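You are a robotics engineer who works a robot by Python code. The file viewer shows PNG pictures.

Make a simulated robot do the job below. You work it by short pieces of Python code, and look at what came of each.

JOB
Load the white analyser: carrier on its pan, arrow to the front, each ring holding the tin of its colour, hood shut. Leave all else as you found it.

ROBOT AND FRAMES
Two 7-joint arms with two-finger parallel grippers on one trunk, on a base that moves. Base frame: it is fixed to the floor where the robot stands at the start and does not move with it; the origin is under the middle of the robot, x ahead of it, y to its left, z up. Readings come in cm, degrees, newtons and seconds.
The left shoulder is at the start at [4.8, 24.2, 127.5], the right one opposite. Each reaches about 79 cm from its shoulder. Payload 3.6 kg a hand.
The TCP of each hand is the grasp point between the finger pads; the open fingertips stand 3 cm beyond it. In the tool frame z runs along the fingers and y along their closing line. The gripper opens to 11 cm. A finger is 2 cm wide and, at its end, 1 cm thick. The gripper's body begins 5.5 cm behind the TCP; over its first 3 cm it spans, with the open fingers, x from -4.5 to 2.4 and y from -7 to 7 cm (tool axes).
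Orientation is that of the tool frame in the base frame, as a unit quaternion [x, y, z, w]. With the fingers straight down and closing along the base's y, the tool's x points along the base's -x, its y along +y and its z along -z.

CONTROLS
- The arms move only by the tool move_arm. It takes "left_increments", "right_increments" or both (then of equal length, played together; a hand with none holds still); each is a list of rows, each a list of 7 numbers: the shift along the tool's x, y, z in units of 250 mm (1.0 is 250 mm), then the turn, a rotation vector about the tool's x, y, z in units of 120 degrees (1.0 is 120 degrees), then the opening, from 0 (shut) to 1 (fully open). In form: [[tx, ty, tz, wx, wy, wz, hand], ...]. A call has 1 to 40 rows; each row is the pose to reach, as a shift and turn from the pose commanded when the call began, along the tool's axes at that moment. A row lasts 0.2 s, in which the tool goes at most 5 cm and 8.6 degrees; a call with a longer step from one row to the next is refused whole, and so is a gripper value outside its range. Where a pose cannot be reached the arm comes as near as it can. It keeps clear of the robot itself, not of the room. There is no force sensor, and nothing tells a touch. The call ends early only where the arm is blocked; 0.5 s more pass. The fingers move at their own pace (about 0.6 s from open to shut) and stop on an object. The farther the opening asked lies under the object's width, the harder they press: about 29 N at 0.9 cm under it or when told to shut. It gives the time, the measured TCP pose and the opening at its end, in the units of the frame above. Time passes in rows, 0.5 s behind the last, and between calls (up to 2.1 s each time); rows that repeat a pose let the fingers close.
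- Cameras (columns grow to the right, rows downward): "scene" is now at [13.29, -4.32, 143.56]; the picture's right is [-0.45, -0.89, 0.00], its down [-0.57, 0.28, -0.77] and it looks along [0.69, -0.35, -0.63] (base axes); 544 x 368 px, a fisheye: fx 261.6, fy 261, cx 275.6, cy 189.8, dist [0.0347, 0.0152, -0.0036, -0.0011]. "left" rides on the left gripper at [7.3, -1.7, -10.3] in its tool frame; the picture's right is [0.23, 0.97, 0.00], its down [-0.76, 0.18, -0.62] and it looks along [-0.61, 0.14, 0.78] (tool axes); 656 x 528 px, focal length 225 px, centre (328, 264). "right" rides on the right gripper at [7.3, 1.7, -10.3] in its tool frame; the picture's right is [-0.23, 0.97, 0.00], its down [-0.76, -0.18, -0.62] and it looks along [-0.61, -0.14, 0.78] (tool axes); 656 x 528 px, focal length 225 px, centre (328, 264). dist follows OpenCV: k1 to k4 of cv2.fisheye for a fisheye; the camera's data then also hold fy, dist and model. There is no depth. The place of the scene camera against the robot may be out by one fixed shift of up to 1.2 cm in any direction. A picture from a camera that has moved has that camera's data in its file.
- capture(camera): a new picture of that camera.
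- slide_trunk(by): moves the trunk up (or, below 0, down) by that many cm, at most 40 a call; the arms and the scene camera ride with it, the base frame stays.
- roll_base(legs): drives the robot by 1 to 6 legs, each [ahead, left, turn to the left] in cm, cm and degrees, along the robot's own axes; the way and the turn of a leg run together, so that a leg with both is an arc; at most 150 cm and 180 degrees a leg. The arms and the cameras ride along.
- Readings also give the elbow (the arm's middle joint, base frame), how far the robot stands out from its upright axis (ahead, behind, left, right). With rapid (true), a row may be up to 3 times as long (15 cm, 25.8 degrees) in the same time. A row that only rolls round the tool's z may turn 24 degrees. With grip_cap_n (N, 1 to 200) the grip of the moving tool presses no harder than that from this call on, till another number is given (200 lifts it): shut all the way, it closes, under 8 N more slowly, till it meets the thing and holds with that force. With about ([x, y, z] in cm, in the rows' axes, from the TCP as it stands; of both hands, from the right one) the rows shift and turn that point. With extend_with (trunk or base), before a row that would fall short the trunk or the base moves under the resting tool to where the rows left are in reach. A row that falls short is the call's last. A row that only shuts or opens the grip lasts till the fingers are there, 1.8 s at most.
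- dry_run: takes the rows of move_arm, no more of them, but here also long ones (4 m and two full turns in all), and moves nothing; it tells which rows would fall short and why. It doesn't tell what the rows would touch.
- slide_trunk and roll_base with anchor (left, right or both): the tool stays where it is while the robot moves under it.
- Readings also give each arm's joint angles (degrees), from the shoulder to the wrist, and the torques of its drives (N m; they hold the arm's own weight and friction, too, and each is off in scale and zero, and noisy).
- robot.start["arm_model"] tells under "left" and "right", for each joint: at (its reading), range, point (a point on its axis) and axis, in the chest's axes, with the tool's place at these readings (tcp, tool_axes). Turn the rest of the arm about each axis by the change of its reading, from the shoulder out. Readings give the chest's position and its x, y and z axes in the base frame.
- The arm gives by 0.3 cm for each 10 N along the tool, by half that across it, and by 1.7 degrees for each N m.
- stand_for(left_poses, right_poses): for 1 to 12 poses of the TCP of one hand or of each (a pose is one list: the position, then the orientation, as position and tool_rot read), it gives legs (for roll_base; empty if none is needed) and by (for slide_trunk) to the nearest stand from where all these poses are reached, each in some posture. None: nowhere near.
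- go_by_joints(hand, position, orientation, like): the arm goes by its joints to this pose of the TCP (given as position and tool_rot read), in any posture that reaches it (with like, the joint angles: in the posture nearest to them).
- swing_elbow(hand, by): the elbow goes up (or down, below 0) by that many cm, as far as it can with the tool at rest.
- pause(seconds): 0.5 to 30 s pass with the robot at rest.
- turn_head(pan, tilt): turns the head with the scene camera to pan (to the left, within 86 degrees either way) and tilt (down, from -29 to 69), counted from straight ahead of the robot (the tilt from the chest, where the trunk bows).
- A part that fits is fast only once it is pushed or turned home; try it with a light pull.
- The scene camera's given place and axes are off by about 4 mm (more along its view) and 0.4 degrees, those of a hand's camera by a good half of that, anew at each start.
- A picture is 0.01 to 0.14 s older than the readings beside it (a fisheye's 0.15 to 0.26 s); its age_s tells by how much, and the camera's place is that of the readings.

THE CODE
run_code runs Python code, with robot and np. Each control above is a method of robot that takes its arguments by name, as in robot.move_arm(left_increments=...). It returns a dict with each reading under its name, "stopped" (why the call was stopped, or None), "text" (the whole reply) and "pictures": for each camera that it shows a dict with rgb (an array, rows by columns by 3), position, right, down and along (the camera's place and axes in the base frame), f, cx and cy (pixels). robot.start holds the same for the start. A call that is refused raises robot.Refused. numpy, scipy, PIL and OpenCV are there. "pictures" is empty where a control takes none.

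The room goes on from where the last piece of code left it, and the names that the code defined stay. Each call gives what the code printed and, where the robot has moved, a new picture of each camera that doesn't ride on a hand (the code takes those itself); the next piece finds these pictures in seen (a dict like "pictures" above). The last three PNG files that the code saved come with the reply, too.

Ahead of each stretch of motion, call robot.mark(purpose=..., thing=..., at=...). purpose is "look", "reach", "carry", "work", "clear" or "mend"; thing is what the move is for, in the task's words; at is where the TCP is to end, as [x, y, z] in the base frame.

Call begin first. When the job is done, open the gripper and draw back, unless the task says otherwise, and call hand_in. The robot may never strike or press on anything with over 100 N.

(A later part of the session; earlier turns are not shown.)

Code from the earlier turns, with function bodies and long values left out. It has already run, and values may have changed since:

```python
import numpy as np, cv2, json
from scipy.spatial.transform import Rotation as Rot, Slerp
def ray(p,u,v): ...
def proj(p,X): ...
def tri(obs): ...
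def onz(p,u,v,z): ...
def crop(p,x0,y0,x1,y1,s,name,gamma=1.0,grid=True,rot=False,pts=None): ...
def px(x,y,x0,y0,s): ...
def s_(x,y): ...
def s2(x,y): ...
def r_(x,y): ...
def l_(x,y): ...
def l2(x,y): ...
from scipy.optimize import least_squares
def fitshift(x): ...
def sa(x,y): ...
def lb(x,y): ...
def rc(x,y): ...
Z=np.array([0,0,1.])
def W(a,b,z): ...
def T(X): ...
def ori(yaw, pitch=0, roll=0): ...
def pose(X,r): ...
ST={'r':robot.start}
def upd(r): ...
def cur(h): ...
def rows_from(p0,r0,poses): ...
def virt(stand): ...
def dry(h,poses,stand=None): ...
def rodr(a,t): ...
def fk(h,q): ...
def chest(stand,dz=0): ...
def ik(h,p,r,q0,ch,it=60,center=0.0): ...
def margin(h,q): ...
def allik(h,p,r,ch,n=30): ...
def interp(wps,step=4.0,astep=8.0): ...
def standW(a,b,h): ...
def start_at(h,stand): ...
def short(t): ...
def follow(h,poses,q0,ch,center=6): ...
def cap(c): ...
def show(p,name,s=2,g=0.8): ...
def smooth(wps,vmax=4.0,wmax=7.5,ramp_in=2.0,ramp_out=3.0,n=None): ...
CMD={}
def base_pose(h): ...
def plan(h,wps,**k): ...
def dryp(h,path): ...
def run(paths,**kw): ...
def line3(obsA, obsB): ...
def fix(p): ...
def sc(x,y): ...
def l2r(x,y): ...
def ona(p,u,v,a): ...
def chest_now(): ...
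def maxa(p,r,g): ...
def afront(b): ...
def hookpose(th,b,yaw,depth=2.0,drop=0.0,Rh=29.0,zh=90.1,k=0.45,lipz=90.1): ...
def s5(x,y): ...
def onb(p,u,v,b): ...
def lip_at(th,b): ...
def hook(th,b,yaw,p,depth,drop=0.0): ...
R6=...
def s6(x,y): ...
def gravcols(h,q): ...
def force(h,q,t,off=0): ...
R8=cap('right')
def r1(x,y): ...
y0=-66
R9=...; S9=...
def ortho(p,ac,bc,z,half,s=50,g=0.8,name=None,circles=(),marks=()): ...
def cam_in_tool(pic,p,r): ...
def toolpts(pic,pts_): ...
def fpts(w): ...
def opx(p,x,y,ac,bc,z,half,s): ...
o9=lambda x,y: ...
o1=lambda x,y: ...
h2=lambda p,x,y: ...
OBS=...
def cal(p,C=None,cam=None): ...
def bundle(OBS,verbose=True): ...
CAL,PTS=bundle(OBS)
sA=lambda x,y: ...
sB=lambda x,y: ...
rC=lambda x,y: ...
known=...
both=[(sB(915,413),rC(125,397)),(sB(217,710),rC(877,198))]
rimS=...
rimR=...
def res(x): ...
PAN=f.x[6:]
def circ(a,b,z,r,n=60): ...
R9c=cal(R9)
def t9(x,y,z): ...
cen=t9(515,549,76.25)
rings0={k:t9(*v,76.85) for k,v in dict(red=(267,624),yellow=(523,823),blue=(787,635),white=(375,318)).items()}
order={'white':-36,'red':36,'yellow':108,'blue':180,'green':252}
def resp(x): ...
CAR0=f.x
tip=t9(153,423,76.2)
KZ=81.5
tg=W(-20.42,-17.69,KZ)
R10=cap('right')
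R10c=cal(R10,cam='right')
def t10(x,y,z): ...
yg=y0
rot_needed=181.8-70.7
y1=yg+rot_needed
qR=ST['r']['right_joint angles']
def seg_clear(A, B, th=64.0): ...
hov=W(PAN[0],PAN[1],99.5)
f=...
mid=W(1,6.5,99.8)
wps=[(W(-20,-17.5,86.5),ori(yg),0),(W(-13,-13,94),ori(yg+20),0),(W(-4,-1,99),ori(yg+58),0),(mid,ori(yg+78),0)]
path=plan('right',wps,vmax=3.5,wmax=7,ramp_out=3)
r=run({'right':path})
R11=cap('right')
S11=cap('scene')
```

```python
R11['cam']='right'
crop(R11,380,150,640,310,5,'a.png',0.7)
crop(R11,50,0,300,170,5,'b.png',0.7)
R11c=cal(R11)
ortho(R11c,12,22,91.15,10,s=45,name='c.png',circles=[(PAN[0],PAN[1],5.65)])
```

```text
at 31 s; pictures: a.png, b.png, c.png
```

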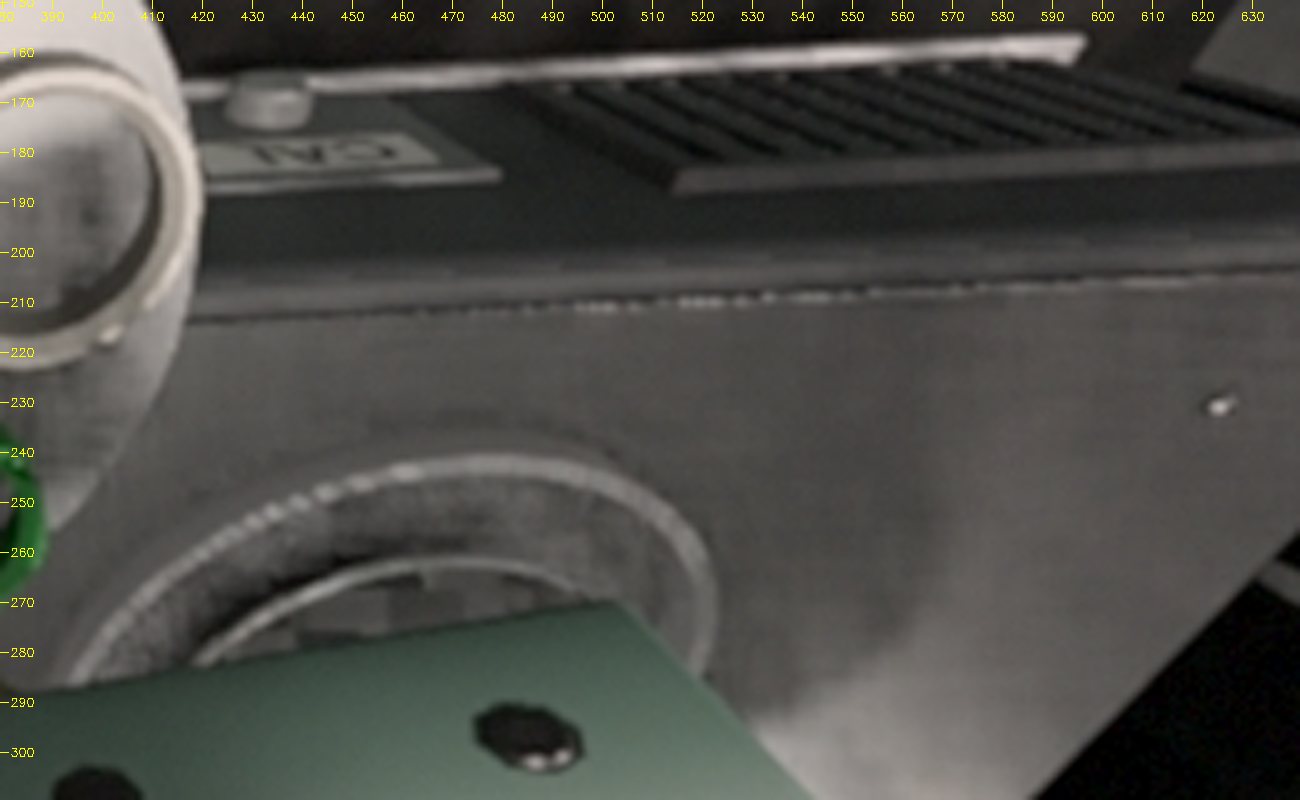

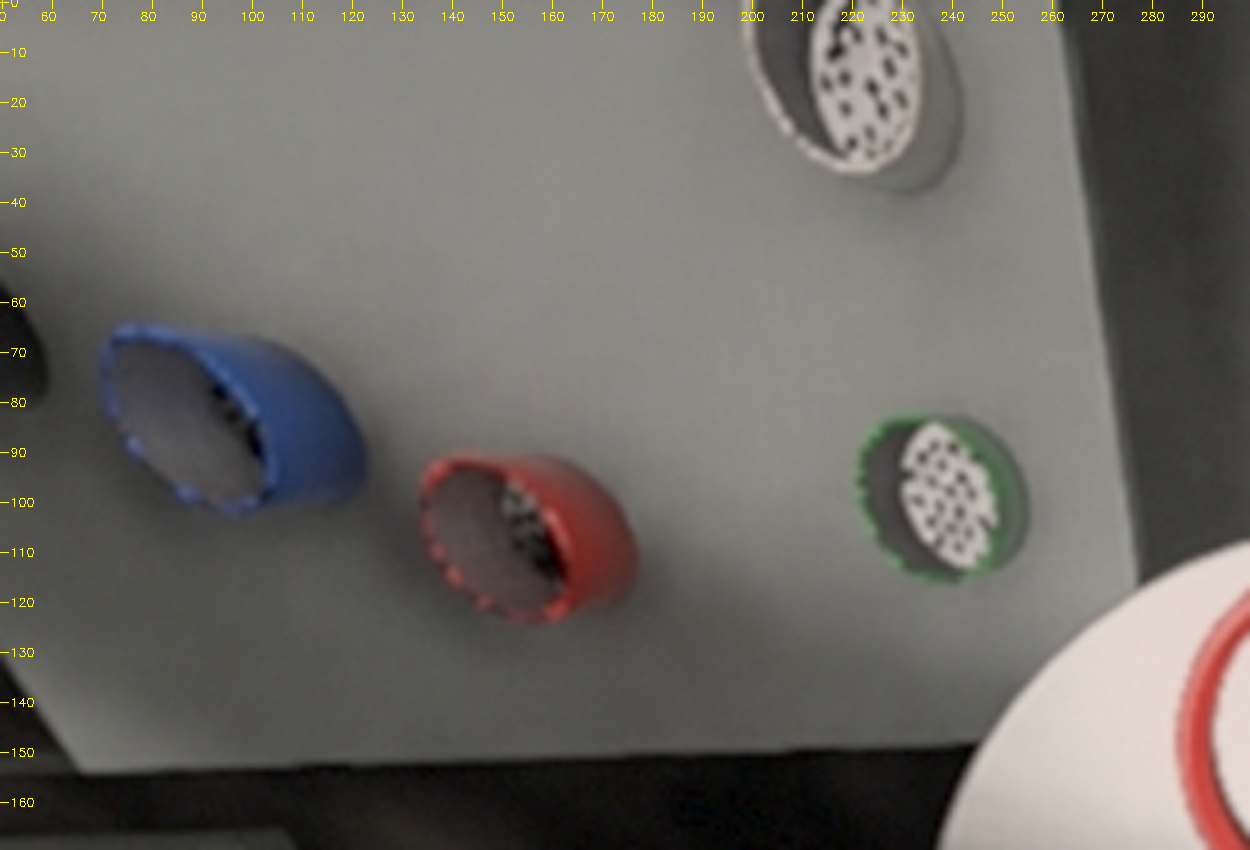

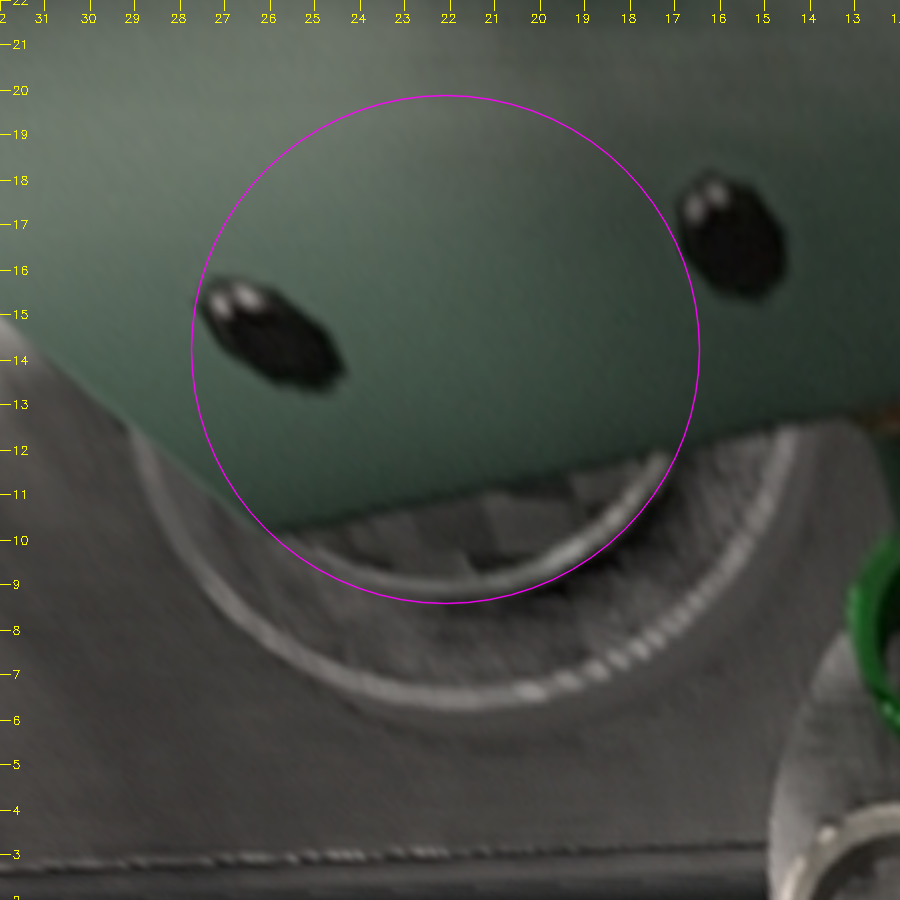

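```python
rA=lambda x,y:(R11,*px(x,y,380,150,5));rB=lambda x,y:(R11,*px(x,y,50,0,5))
OBS['panelTL'].append(rA(502,173));OBS['plinthL'].append(rA(1086,36));OBS['trayBR'].append(rB(80,772))
OBS['screwL']=[rA(1219,405),(R8,*rC(877,198))]
OBS['panelTL'].append((R8,*rC(520,177)))
OBS['arrowtip'].append(OBS['arrowtip'][-1])
CAL2,PTS=bundle(OBS,verbose=False);print(CAL2);CAL.update(CAL2);print({k:T(PTS[k]) for k in('screwL','trayBR','trayBL','knobtop','arrowtip')})
R8c,R11c,R6c=cal(R8),cal(R11),cal(R6,cam='right')
r6=lambda x,y:px(x,y,400,165,10)
s6b=lambda x,y:px(x,y,165,230,12)
discR11=[rA(*q_)[1:] for q_ in [(230,648),(290,608),(370,578),(450,568),(520,572),(570,590)]]
discR6=[r6(*q_) for q_ in [(370,328),(450,285),(550,262),(650,275),(720,325),(755,400)]]
discS=[sB(*q_) for q_ in [(375,460),(388,500),(430,525),(490,532),(550,510),(590,470),(603,420),(585,375),(540,345),(490,340),(425,362),(385,410)]]
ringR11=[rA(*q_)[1:] for q_ in [(70,675),(170,565),(300,495),(400,463),(500,453),(600,466),(680,510),(718,600)]]
def res(x):
    sc_=cal(S9,{'scene':x[:6]});out=[]
    for k,uv in known.items(): out+=list((proj(sc_,PTS[k])[0]-uv)/0.6)
    out+=list((proj(sc_,PTS['screwL'])[0]-sB(217,710))/0.6)
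    s_uv,r_uv=both[0];X,_=tri([(sc_,*s_uv),(R8c,*r_uv)]);out+=list((proj(sc_,X)[0]-s_uv)/0.5)+list((proj(R8c,X)[0]-r_uv)/0.5)
    a,b,z,rr,z2,r2=x[6:12]
    for cam_,pp,zz_,r_c in [(sc_,rimS,z,rr),(R8c,rimR,z,rr),(R11c,ringR11,z,rr),(sc_,discS,z2,r2),(R6c,discR6,z2,r2),(R11c,discR11,z2,r2)]:
        for uv in pp:
            q_=T(onz(cam_,*uv,zz_));out.append((np.hypot(q_[0]-a,q_[1]-b)-r_c)/0.12)
    return np.r_[out,x[:3]/0.9,x[3:6]/0.35]
f=least_squares(res,[0,0,0,0,0,0,14,21.5,90,7.8,91,5.6],loss='soft_l1');print(f.x,np.sqrt(np.mean(f.fun**2)),np.sqrt(np.diag(np.linalg.inv(f.jac.T@f.jac))))
CAL['scene']=f.x[:6];PAN=f.x[6:]
ortho(cal(S9),14,22,PAN[4],9,s=45,name='a.png',circles=[(PAN[0],PAN[1],PAN[5])]);ortho(R11c,12,22,PAN[4],9,s=45,name='b.png',circles=[(PAN[0],PAN[1],PAN[5])])
```

```text
{'right': array([0.16, 0.12, 0.16, 0.13, 0.03, 0.16]), 'left': array([ 0.39,  0.13,  0.52,  0.4 , -0.09,  0.23]), 'odo': array([0.29, 0.09, 0.09])}
{'screwL': array([ 6.42, 38.08, 89.3 ]), 'trayBR': array([  0.95, -30.76,  75.  ]), 'trayBL': array([ 0.44,  0.29, 75.2 ]), 'knobtop': array([-20.41, -17.74,  81.5 ]), 'arrowtip': array([-18.22, -11.69,  76.02])}
[ 0.69  0.45  0.89 -0.54 -0.02  0.07 14.28 21.94 90.7   7.82 91.43  5.48] 0.7233701672234367 [0.3  0.32 0.24 0.32 0.21 0.14 0.12 0.08 0.15 0.05 0.14 0.05]
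at 31 s; pictures: a.png, b.png
```

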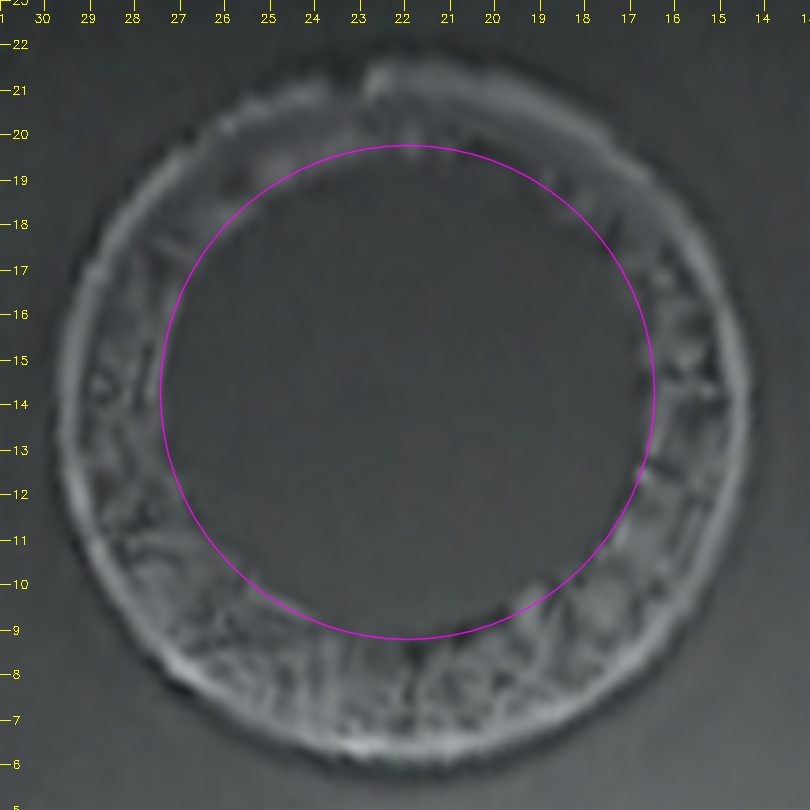

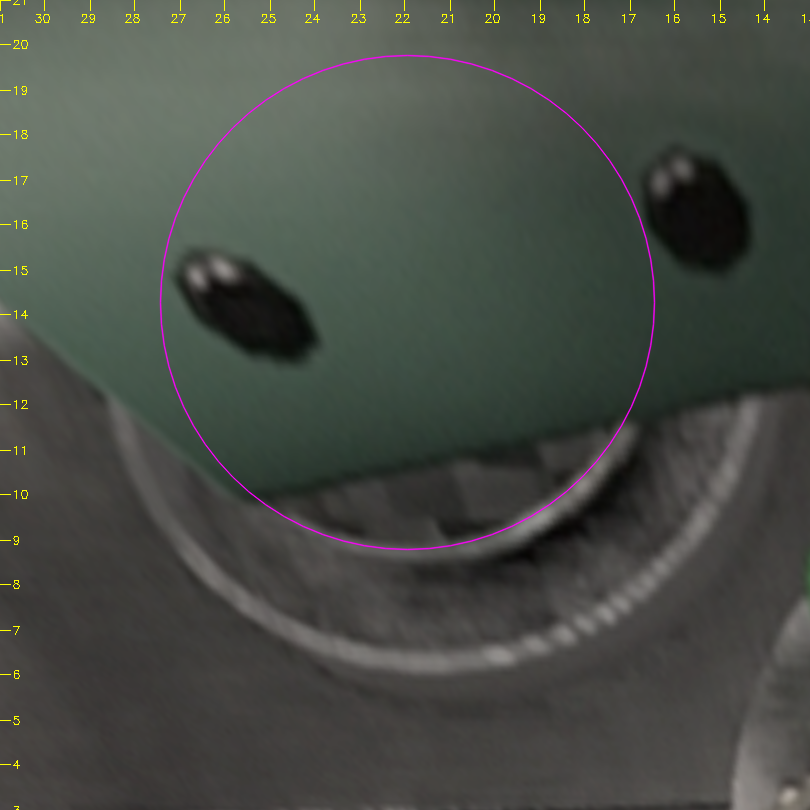

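```python
CMD.pop('right',None)
off=Rot.from_euler('z',rot_needed,degrees=True).apply([-0.12,-0.15,0])
pa,pb=PAN[0]-off[0],PAN[1]-off[1]
wps=[(W(9,16,99.9),ori(yg+101),0),(W(pa,pb,99.3),ori(y1),0),(W(pa,pb,98.0),ori(y1),0)]
path=plan('right',wps,vmax=3.0,wmax=7,ramp_out=6)
t=dryp('right',path);print(t,len(path),[T(p[0]).round(1).tolist() for p in path[-6:]])
if t.startswith('every'):
    robot.mark(purpose='carry',thing='carrier',at=[float(v) for v in wps[-1][0]])
    r=run({'right':path});print(T(r['right_elbow']),T(r['left_position']),r['left_joint torques'])
    R12=cap('right');S12=cap('scene');show(R12,'a.png');crop(S12,150,200,330,345,7,'b.png',0.8)
```

```text
every row is in reach 12 [[11.5, 18.9, 99.8], [12.8, 20.5, 99.7], [13.8, 21.7, 99.5], [14.1, 22.0, 98.9], [14.1, 22.0, 98.2], [14.1, 22.0, 98.0]]
right at [14.03 21.98 98.15] err [-0.07 -0.02  0.15] ang [-0.14  0.09  0.37] w 1.7 q [83.5, 15.9, -93.0, 78.6, 110.7, -98.5, 48.5] tq [17.7, 0.91, 7.42, 0.81, -0.01, -0.29, 0.03]
stopped: None t 33.8 chest [34.34, 2.27, 127.87]
["right joints allow a turn about the tool's z of: [150.0, -230.0]"]
[ -1.62  -2.18 121.67] [ 11.38  37.53 130.57] [15.23, -0.96, 9.07, 1.95, -2.54, -0.72, -0.07]
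at 34 s; pictures: scene, a.png, b.png
```

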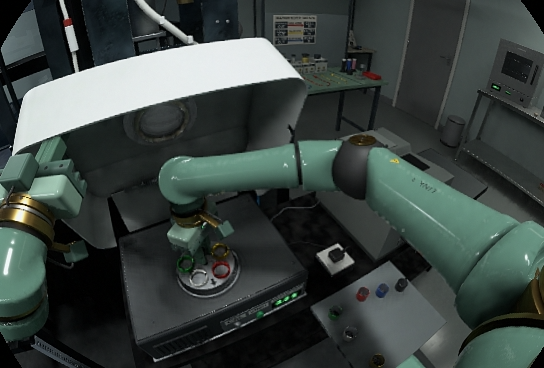

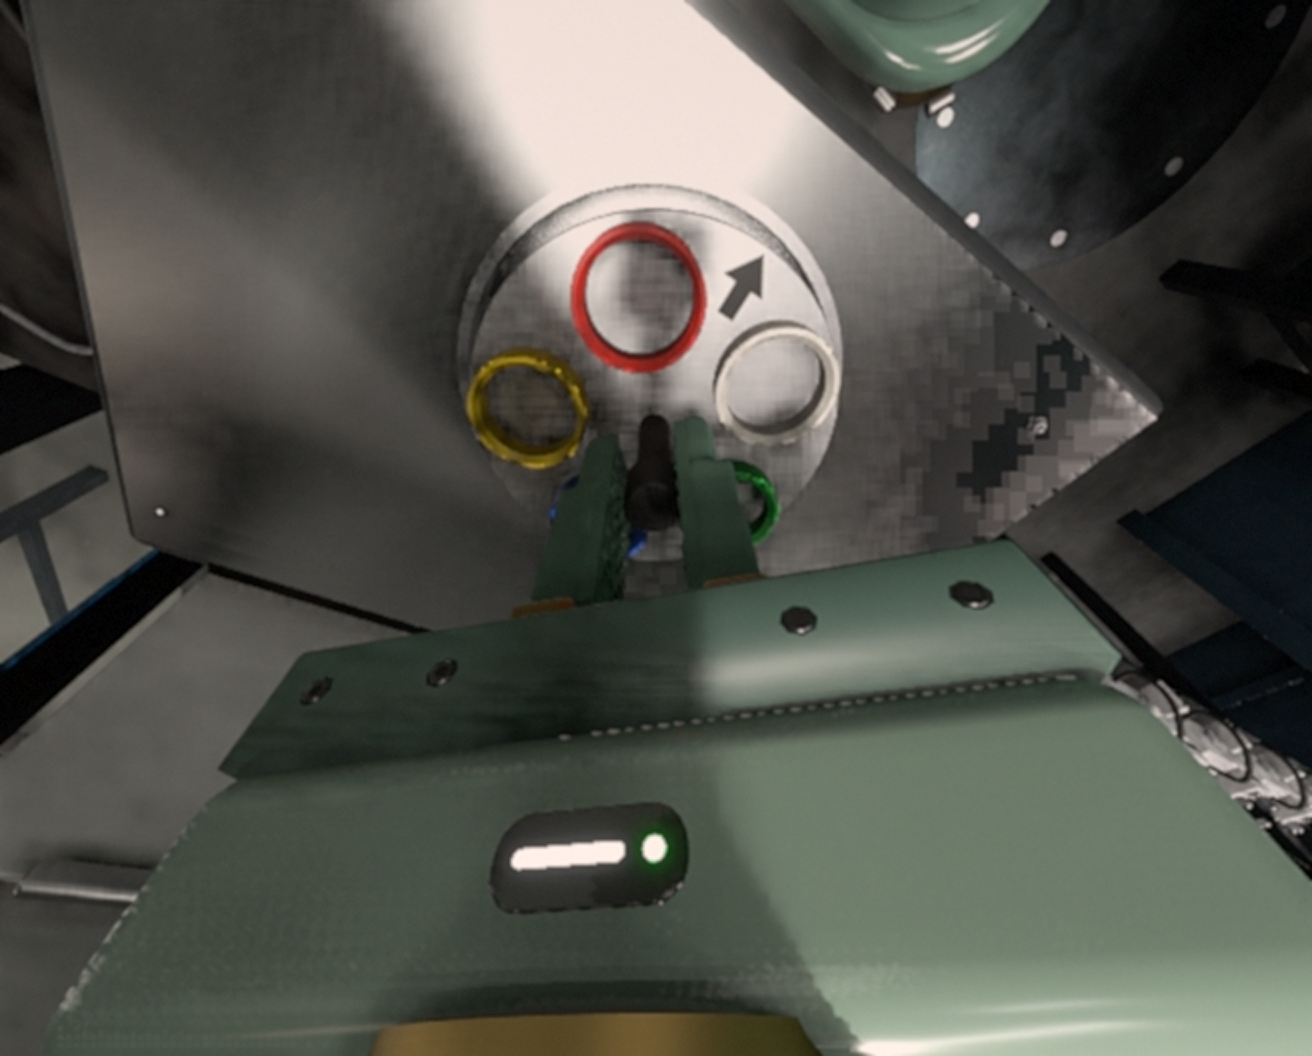

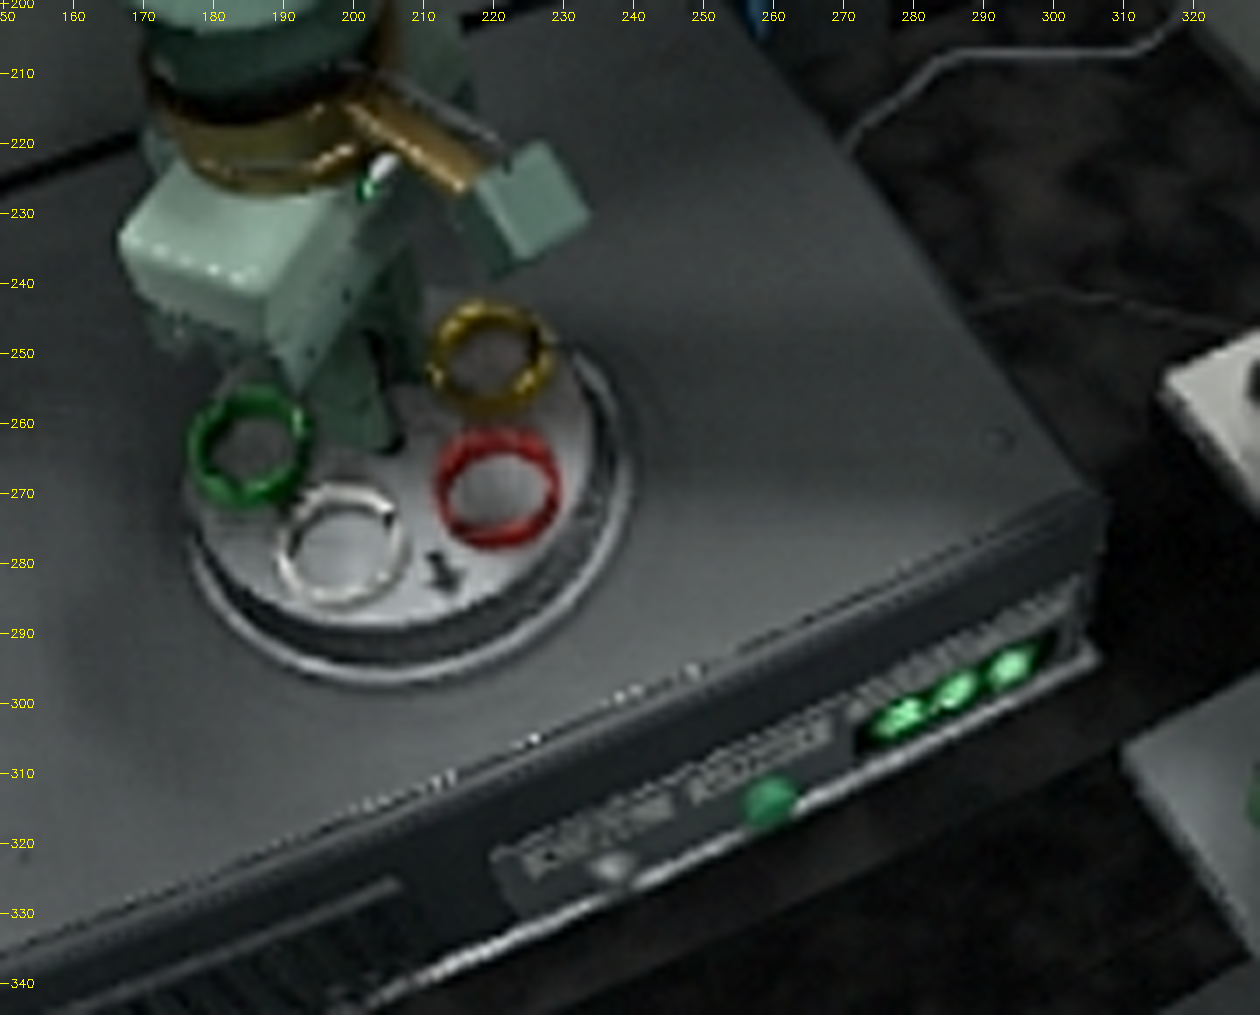

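```python
R12['cam']='right';R12c=cal(R12)
ortho(R12c,14.3,22,90.7,9,s=50,name='a.png',circles=[(PAN[0],PAN[1],7.82)],g=1.2)
zc=76.05+98.15-81.61
ortho(R12c,14.3,22,zc,9,s=50,name='b.png',circles=[(PAN[0],PAN[1],6.7)],marks=[(PAN[0],PAN[1])],g=1.2)
e=[T(onz(R12c,x/2,y/2,89.3)) for x,y in [(686,0),(900,186),(1156,413)]];print(e,np.degrees(np.arctan2(-(e[2][0]-e[0][0]),e[2][1]-e[0][1])))
print('screwL',T(onz(R12c,1038/2,425/2,89.3)))
```

```text
[array([ 4.16, 17.2 , 89.3 ]), array([ 3.82, 25.72, 89.3 ]), array([ 3.29, 42.26, 89.3 ])] 1.9756226597550546
screwL [ 6.43 38.27 89.3 ]
at 34 s; pictures: a.png, b.png
```

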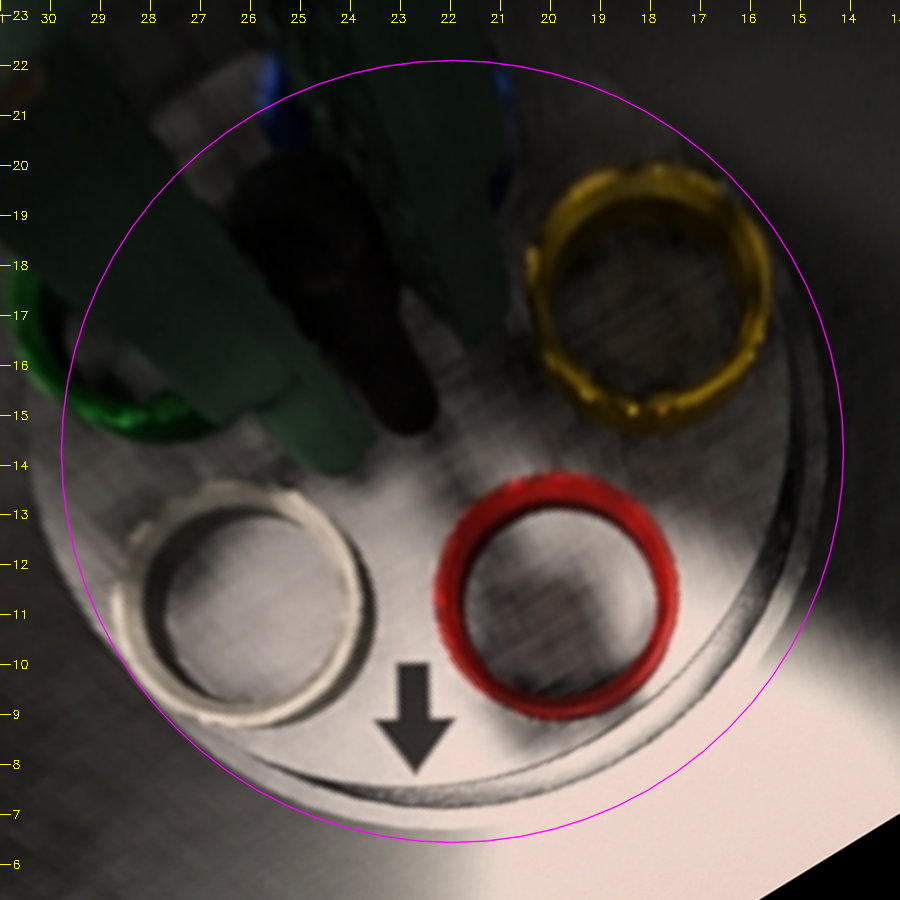

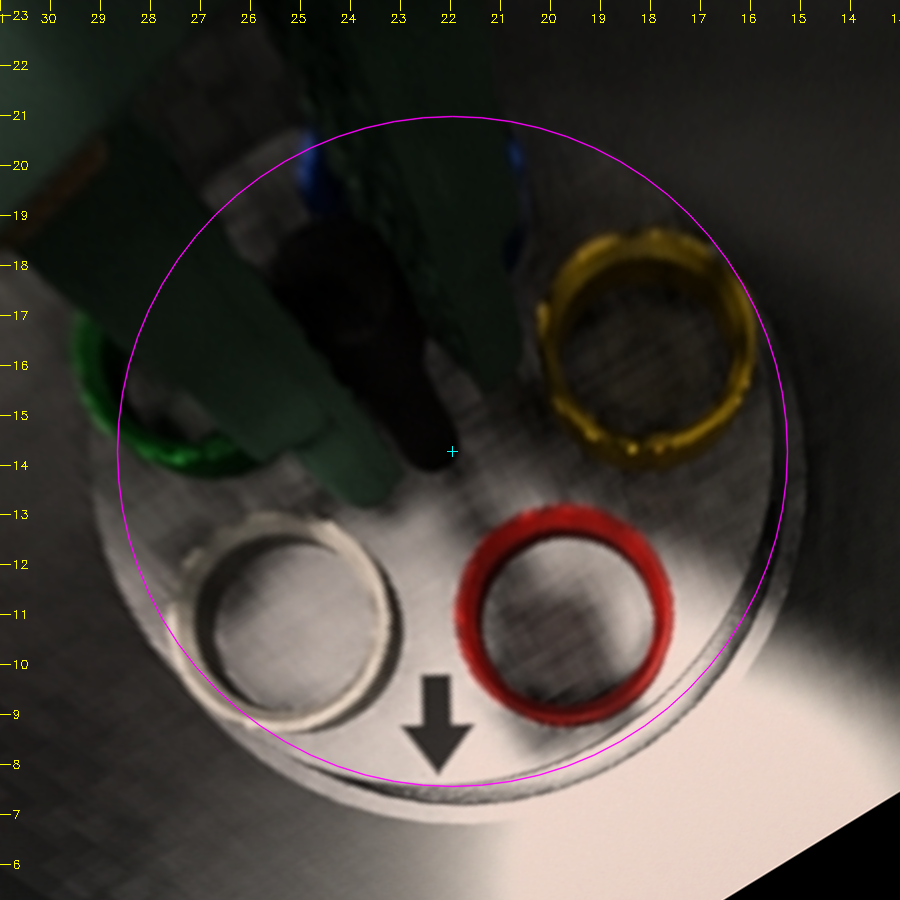

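```python
CMD.pop('right',None)
p,r_=cur('right');tg=W(T(p)[0]+0.1,T(p)[1]-0.08,97.65)
r=run({'right':[(tg,r_,0)]})
S13=cap('scene');R13=cap('right');crop(S13,150,200,330,345,7,'b.png',0.8)
print(np.abs(R13['rgb'][110:230,240:420].astype(int)-R12['rgb'][110:230,240:420]).mean())
crop(R13,200,60,460,320,4,'a.png',0.9)
```

```text
right at [14.19 21.84 97.63] err [ 0.07 -0.07 -0.02] ang [0.11 0.02 0.  ] w 1.7 q [83.0, 16.0, -93.0, 78.3, 110.1, -98.1, 48.0] tq [16.87, 0.69, 7.24, 1.0, -0.06, -0.19, 0.07]
stopped: None t 34.4 chest [34.34, 2.26, 127.87]
["right joints allow a turn about the tool's z of: [130.0, -220.0]"]
11.553873456790123
at 34 s; pictures: scene, b.png, a.png
```

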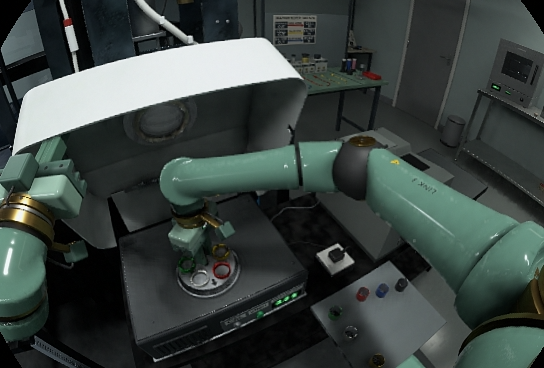

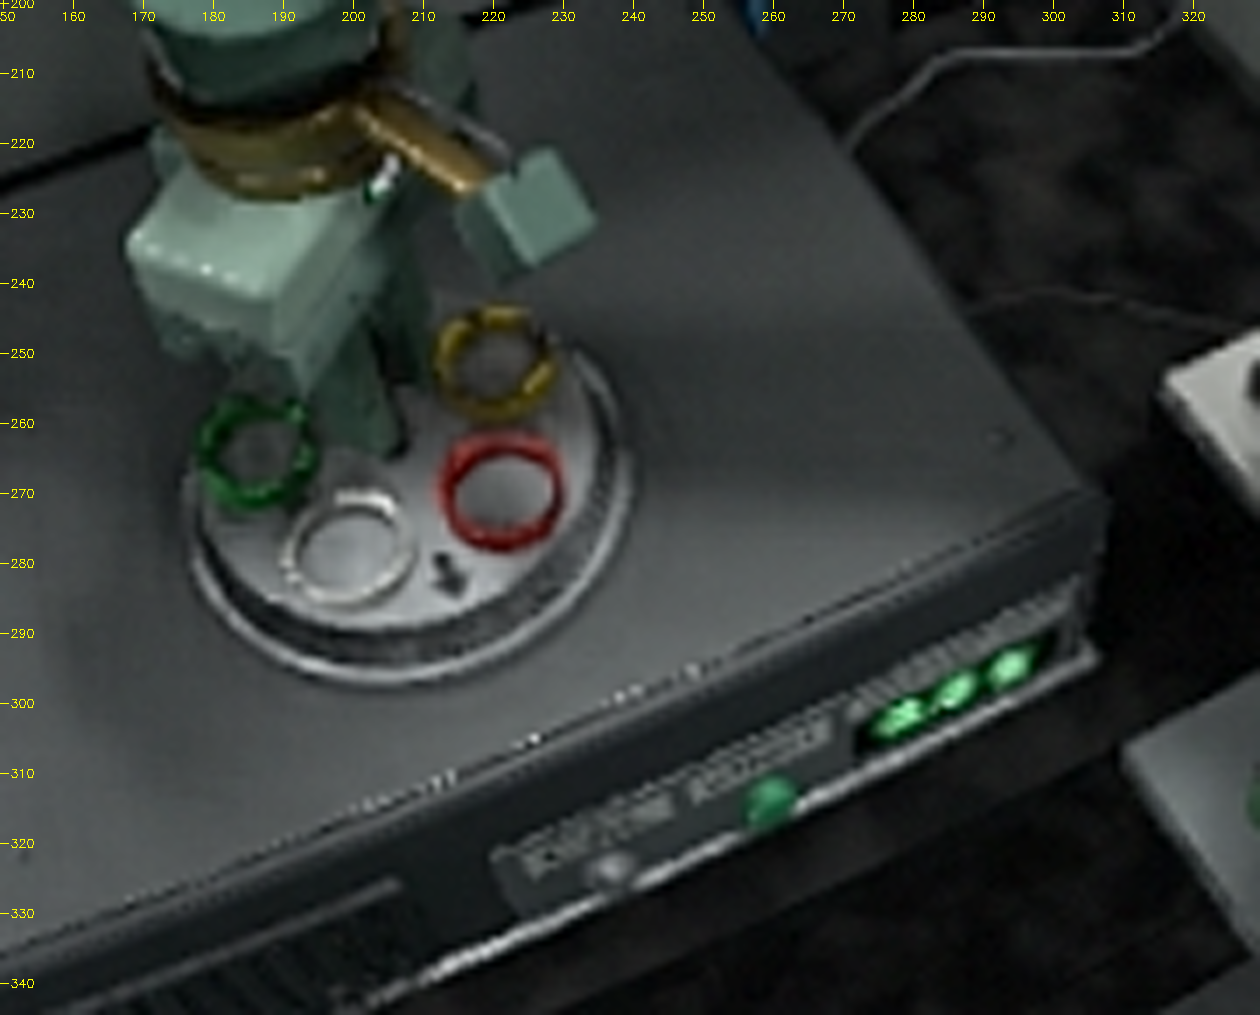

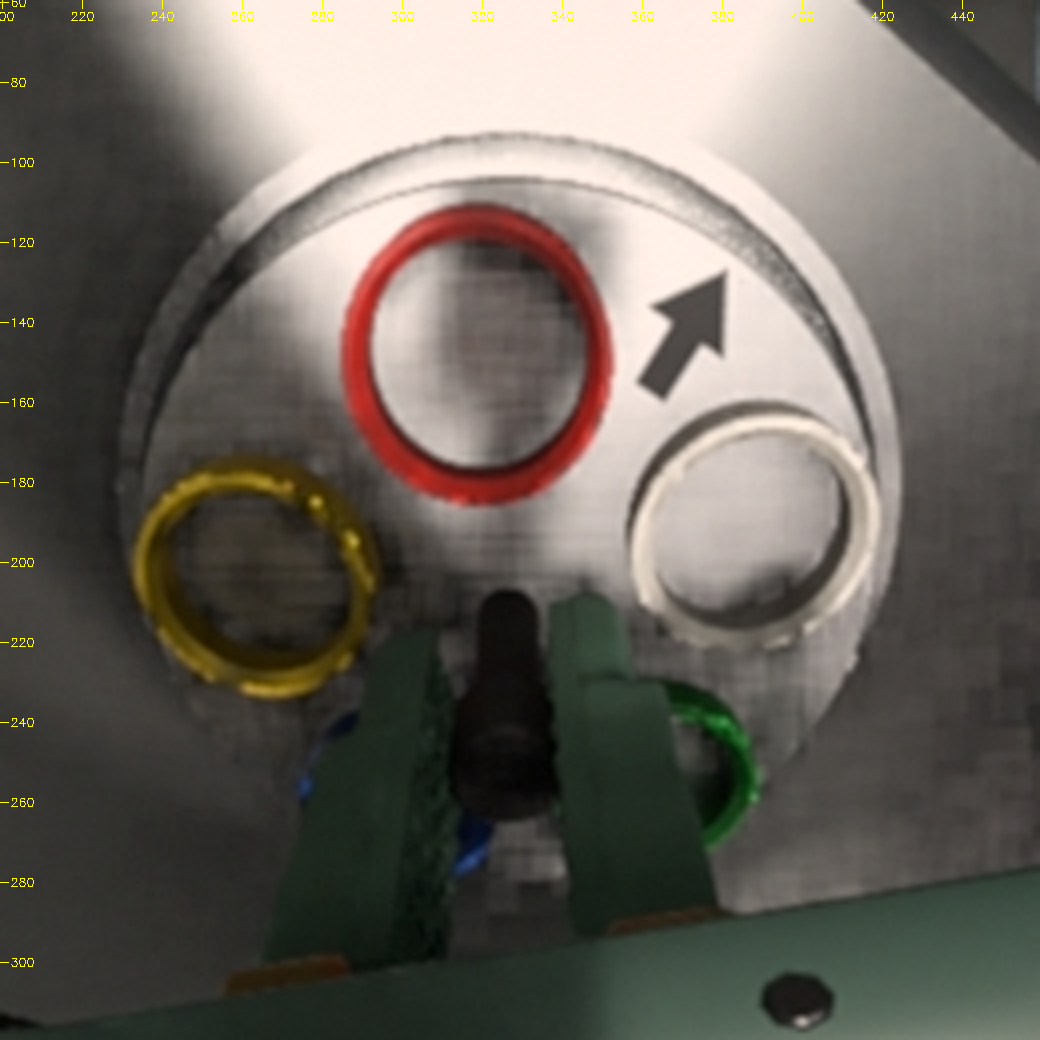

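```python
def disp(Sx): return Sx['rgb'][288:308,268:302].astype(float)
d0=disp(S13)
for zt in (97.33,97.03,96.73):
    p,r_=CMD['right'];tg=np.array([p[0],p[1],zt])
    r=run({'right':[(tg,r_,0)]})
    Sx=cap('scene');dd=np.abs(disp(Sx)-d0).mean();print('disp change',dd)
    if r['right_joint torques'][0]<15.2 or dd>8 or r['right_position'][2]-zt>0.12: break
S14=Sx;R14=cap('right');crop(S14,150,200,330,345,7,'b.png',0.8);crop(R14,200,60,460,320,4,'a.png',0.9)
```

```text
right at [14.18 21.85 97.22] err [ 0.05 -0.05 -0.11] ang [0. 0. 0.] w 1.7 q [82.6, 15.8, -93.0, 77.9, 109.6, -97.7, 47.7] tq [17.6, 0.78, 7.09, 1.41, -0.14, -0.16, 0.09]
stopped: None t 35.0 chest [34.34, 2.26, 127.87]
["right joints allow a turn about the tool's z of: [130.0, -220.0]"]
disp change 1.682843137254902
right at [14.18 21.74 97.13] err [ 0.05 -0.16  0.1 ] ang [0.11 0.02 0.  ] w 1.7 q [82.2, 15.7, -93.0, 77.6, 109.3, -97.5, 47.4] tq [17.11, 0.06, 7.11, 1.3, -0.15, -0.17, 0.07]
stopped: None t 35.5 chest [34.34, 2.26, 127.87]
["right joints allow a turn about the tool's z of: [130.0, -220.0]"]
disp change 1.646078431372549
right at [14.07 21.95 96.74] err [-0.05  0.04  0.01] ang [ 0.36 -0.04 -0.11] w 1.7 q [82.0, 15.6, -93.1, 77.3, 109.1, -97.4, 47.3] tq [14.91, 0.89, 5.5, 1.0, -0.34, -0.29, 0.13]
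stopped: None t 36.1 chest [34.32, 2.28, 127.88]
["right joints allow a turn about the tool's z of: [130.0, -220.0]"]
disp change 1.7151960784313725
at 36 s; pictures: scene, b.png, a.png
```

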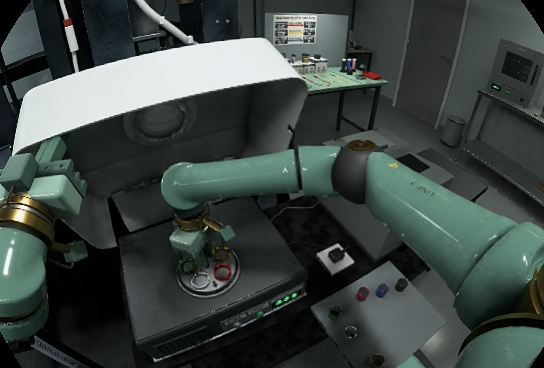

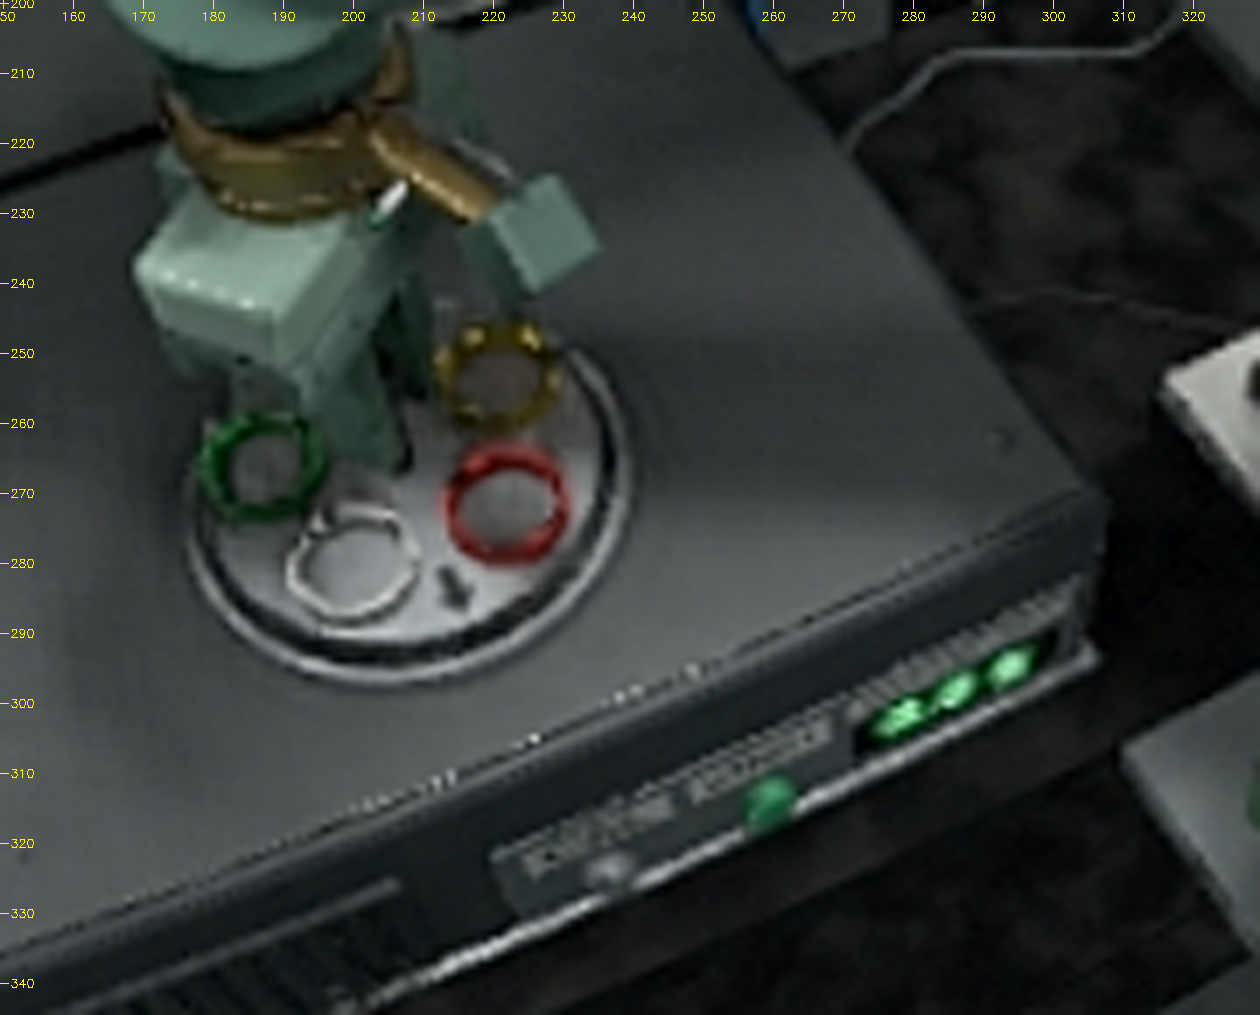

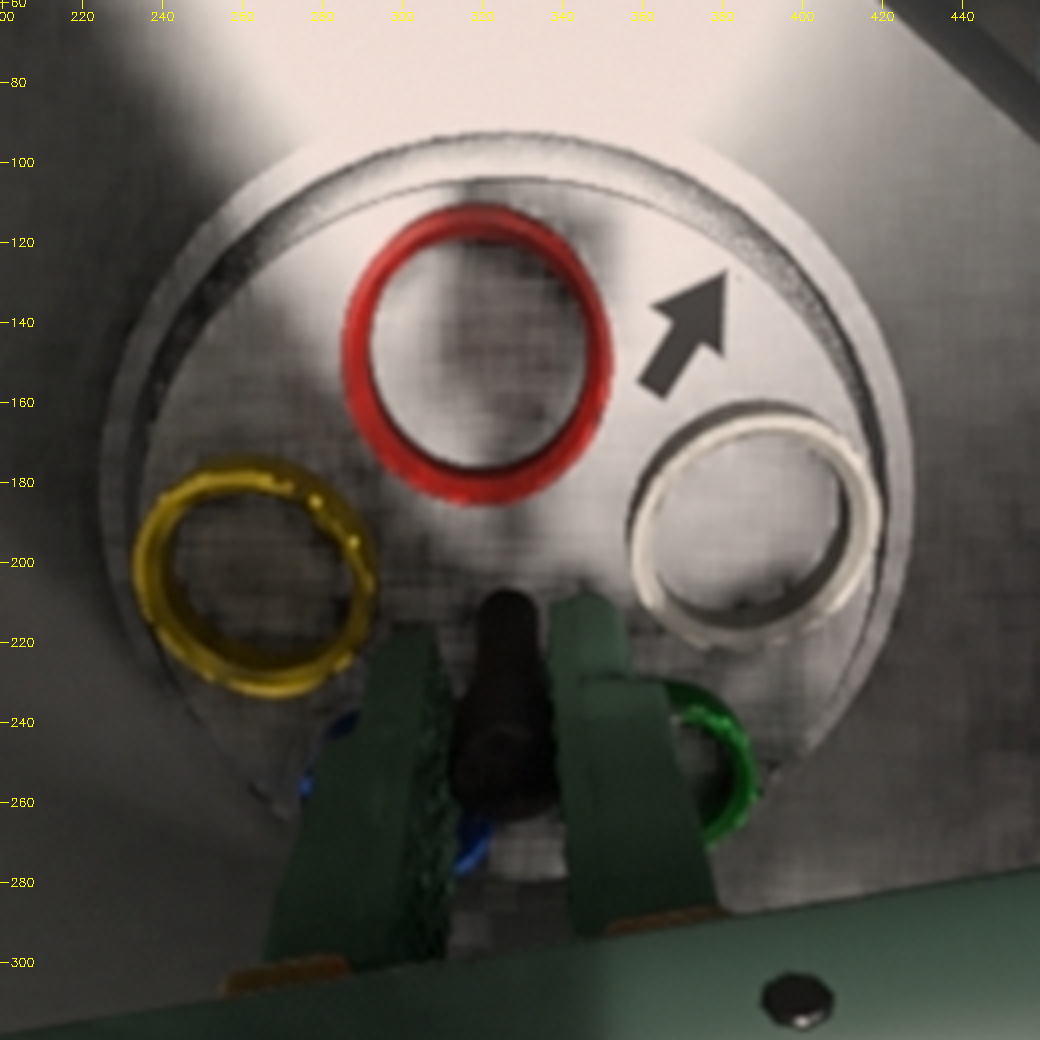

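```python
p,r_=CMD['right']
robot.mark(purpose='clear',thing='carrier',at=[float(v) for v in p+Z*0.3])
r=run({'right':[(p+Z*0.1,r_,0.3),(p+Z*0.5,r_,0.42)]})
R15=cap('right');R15['cam']='right';S15=cap('scene');R15c=cal(R15)
crop(S15,150,200,330,345,7,'b.png',0.8);crop(R15,200,60,460,320,4,'a.png',0.9)
def ringpos(C): return {k:C[:2]+C[2]*np.array([np.cos(np.radians(C[3]+v)),np.sin(np.radians(C[3]+v))]) for k,v in order.items()}
CAR=np.array([14.35,22.15,4.54,182.0])
ortho(R15c,14.3,22,91.2,9,s=55,name='c.png',circles=[(*v,rr) for v in ringpos(CAR).values() for rr in (1.7,2.03)]+[(CAR[0],CAR[1],6.7),(CAR[0],CAR[1],0.5)],g=0.9)
```

```text
right at [14.12 21.85 97.24] err [-0.   -0.05  0.01] ang [ 0.25 -0.07 -0.11] w 4.63 q [82.4, 15.8, -93.1, 77.8, 109.6, -97.7, 47.6] tq [16.21, 0.56, 6.67, 1.02, -0.02, -0.27, 0.07]
stopped: None t 36.7 chest [34.33, 2.27, 127.87]
["right joints allow a turn about the tool's z of: [130.0, -220.0]"]
at 37 s; pictures: scene, b.png, a.png, c.png
```

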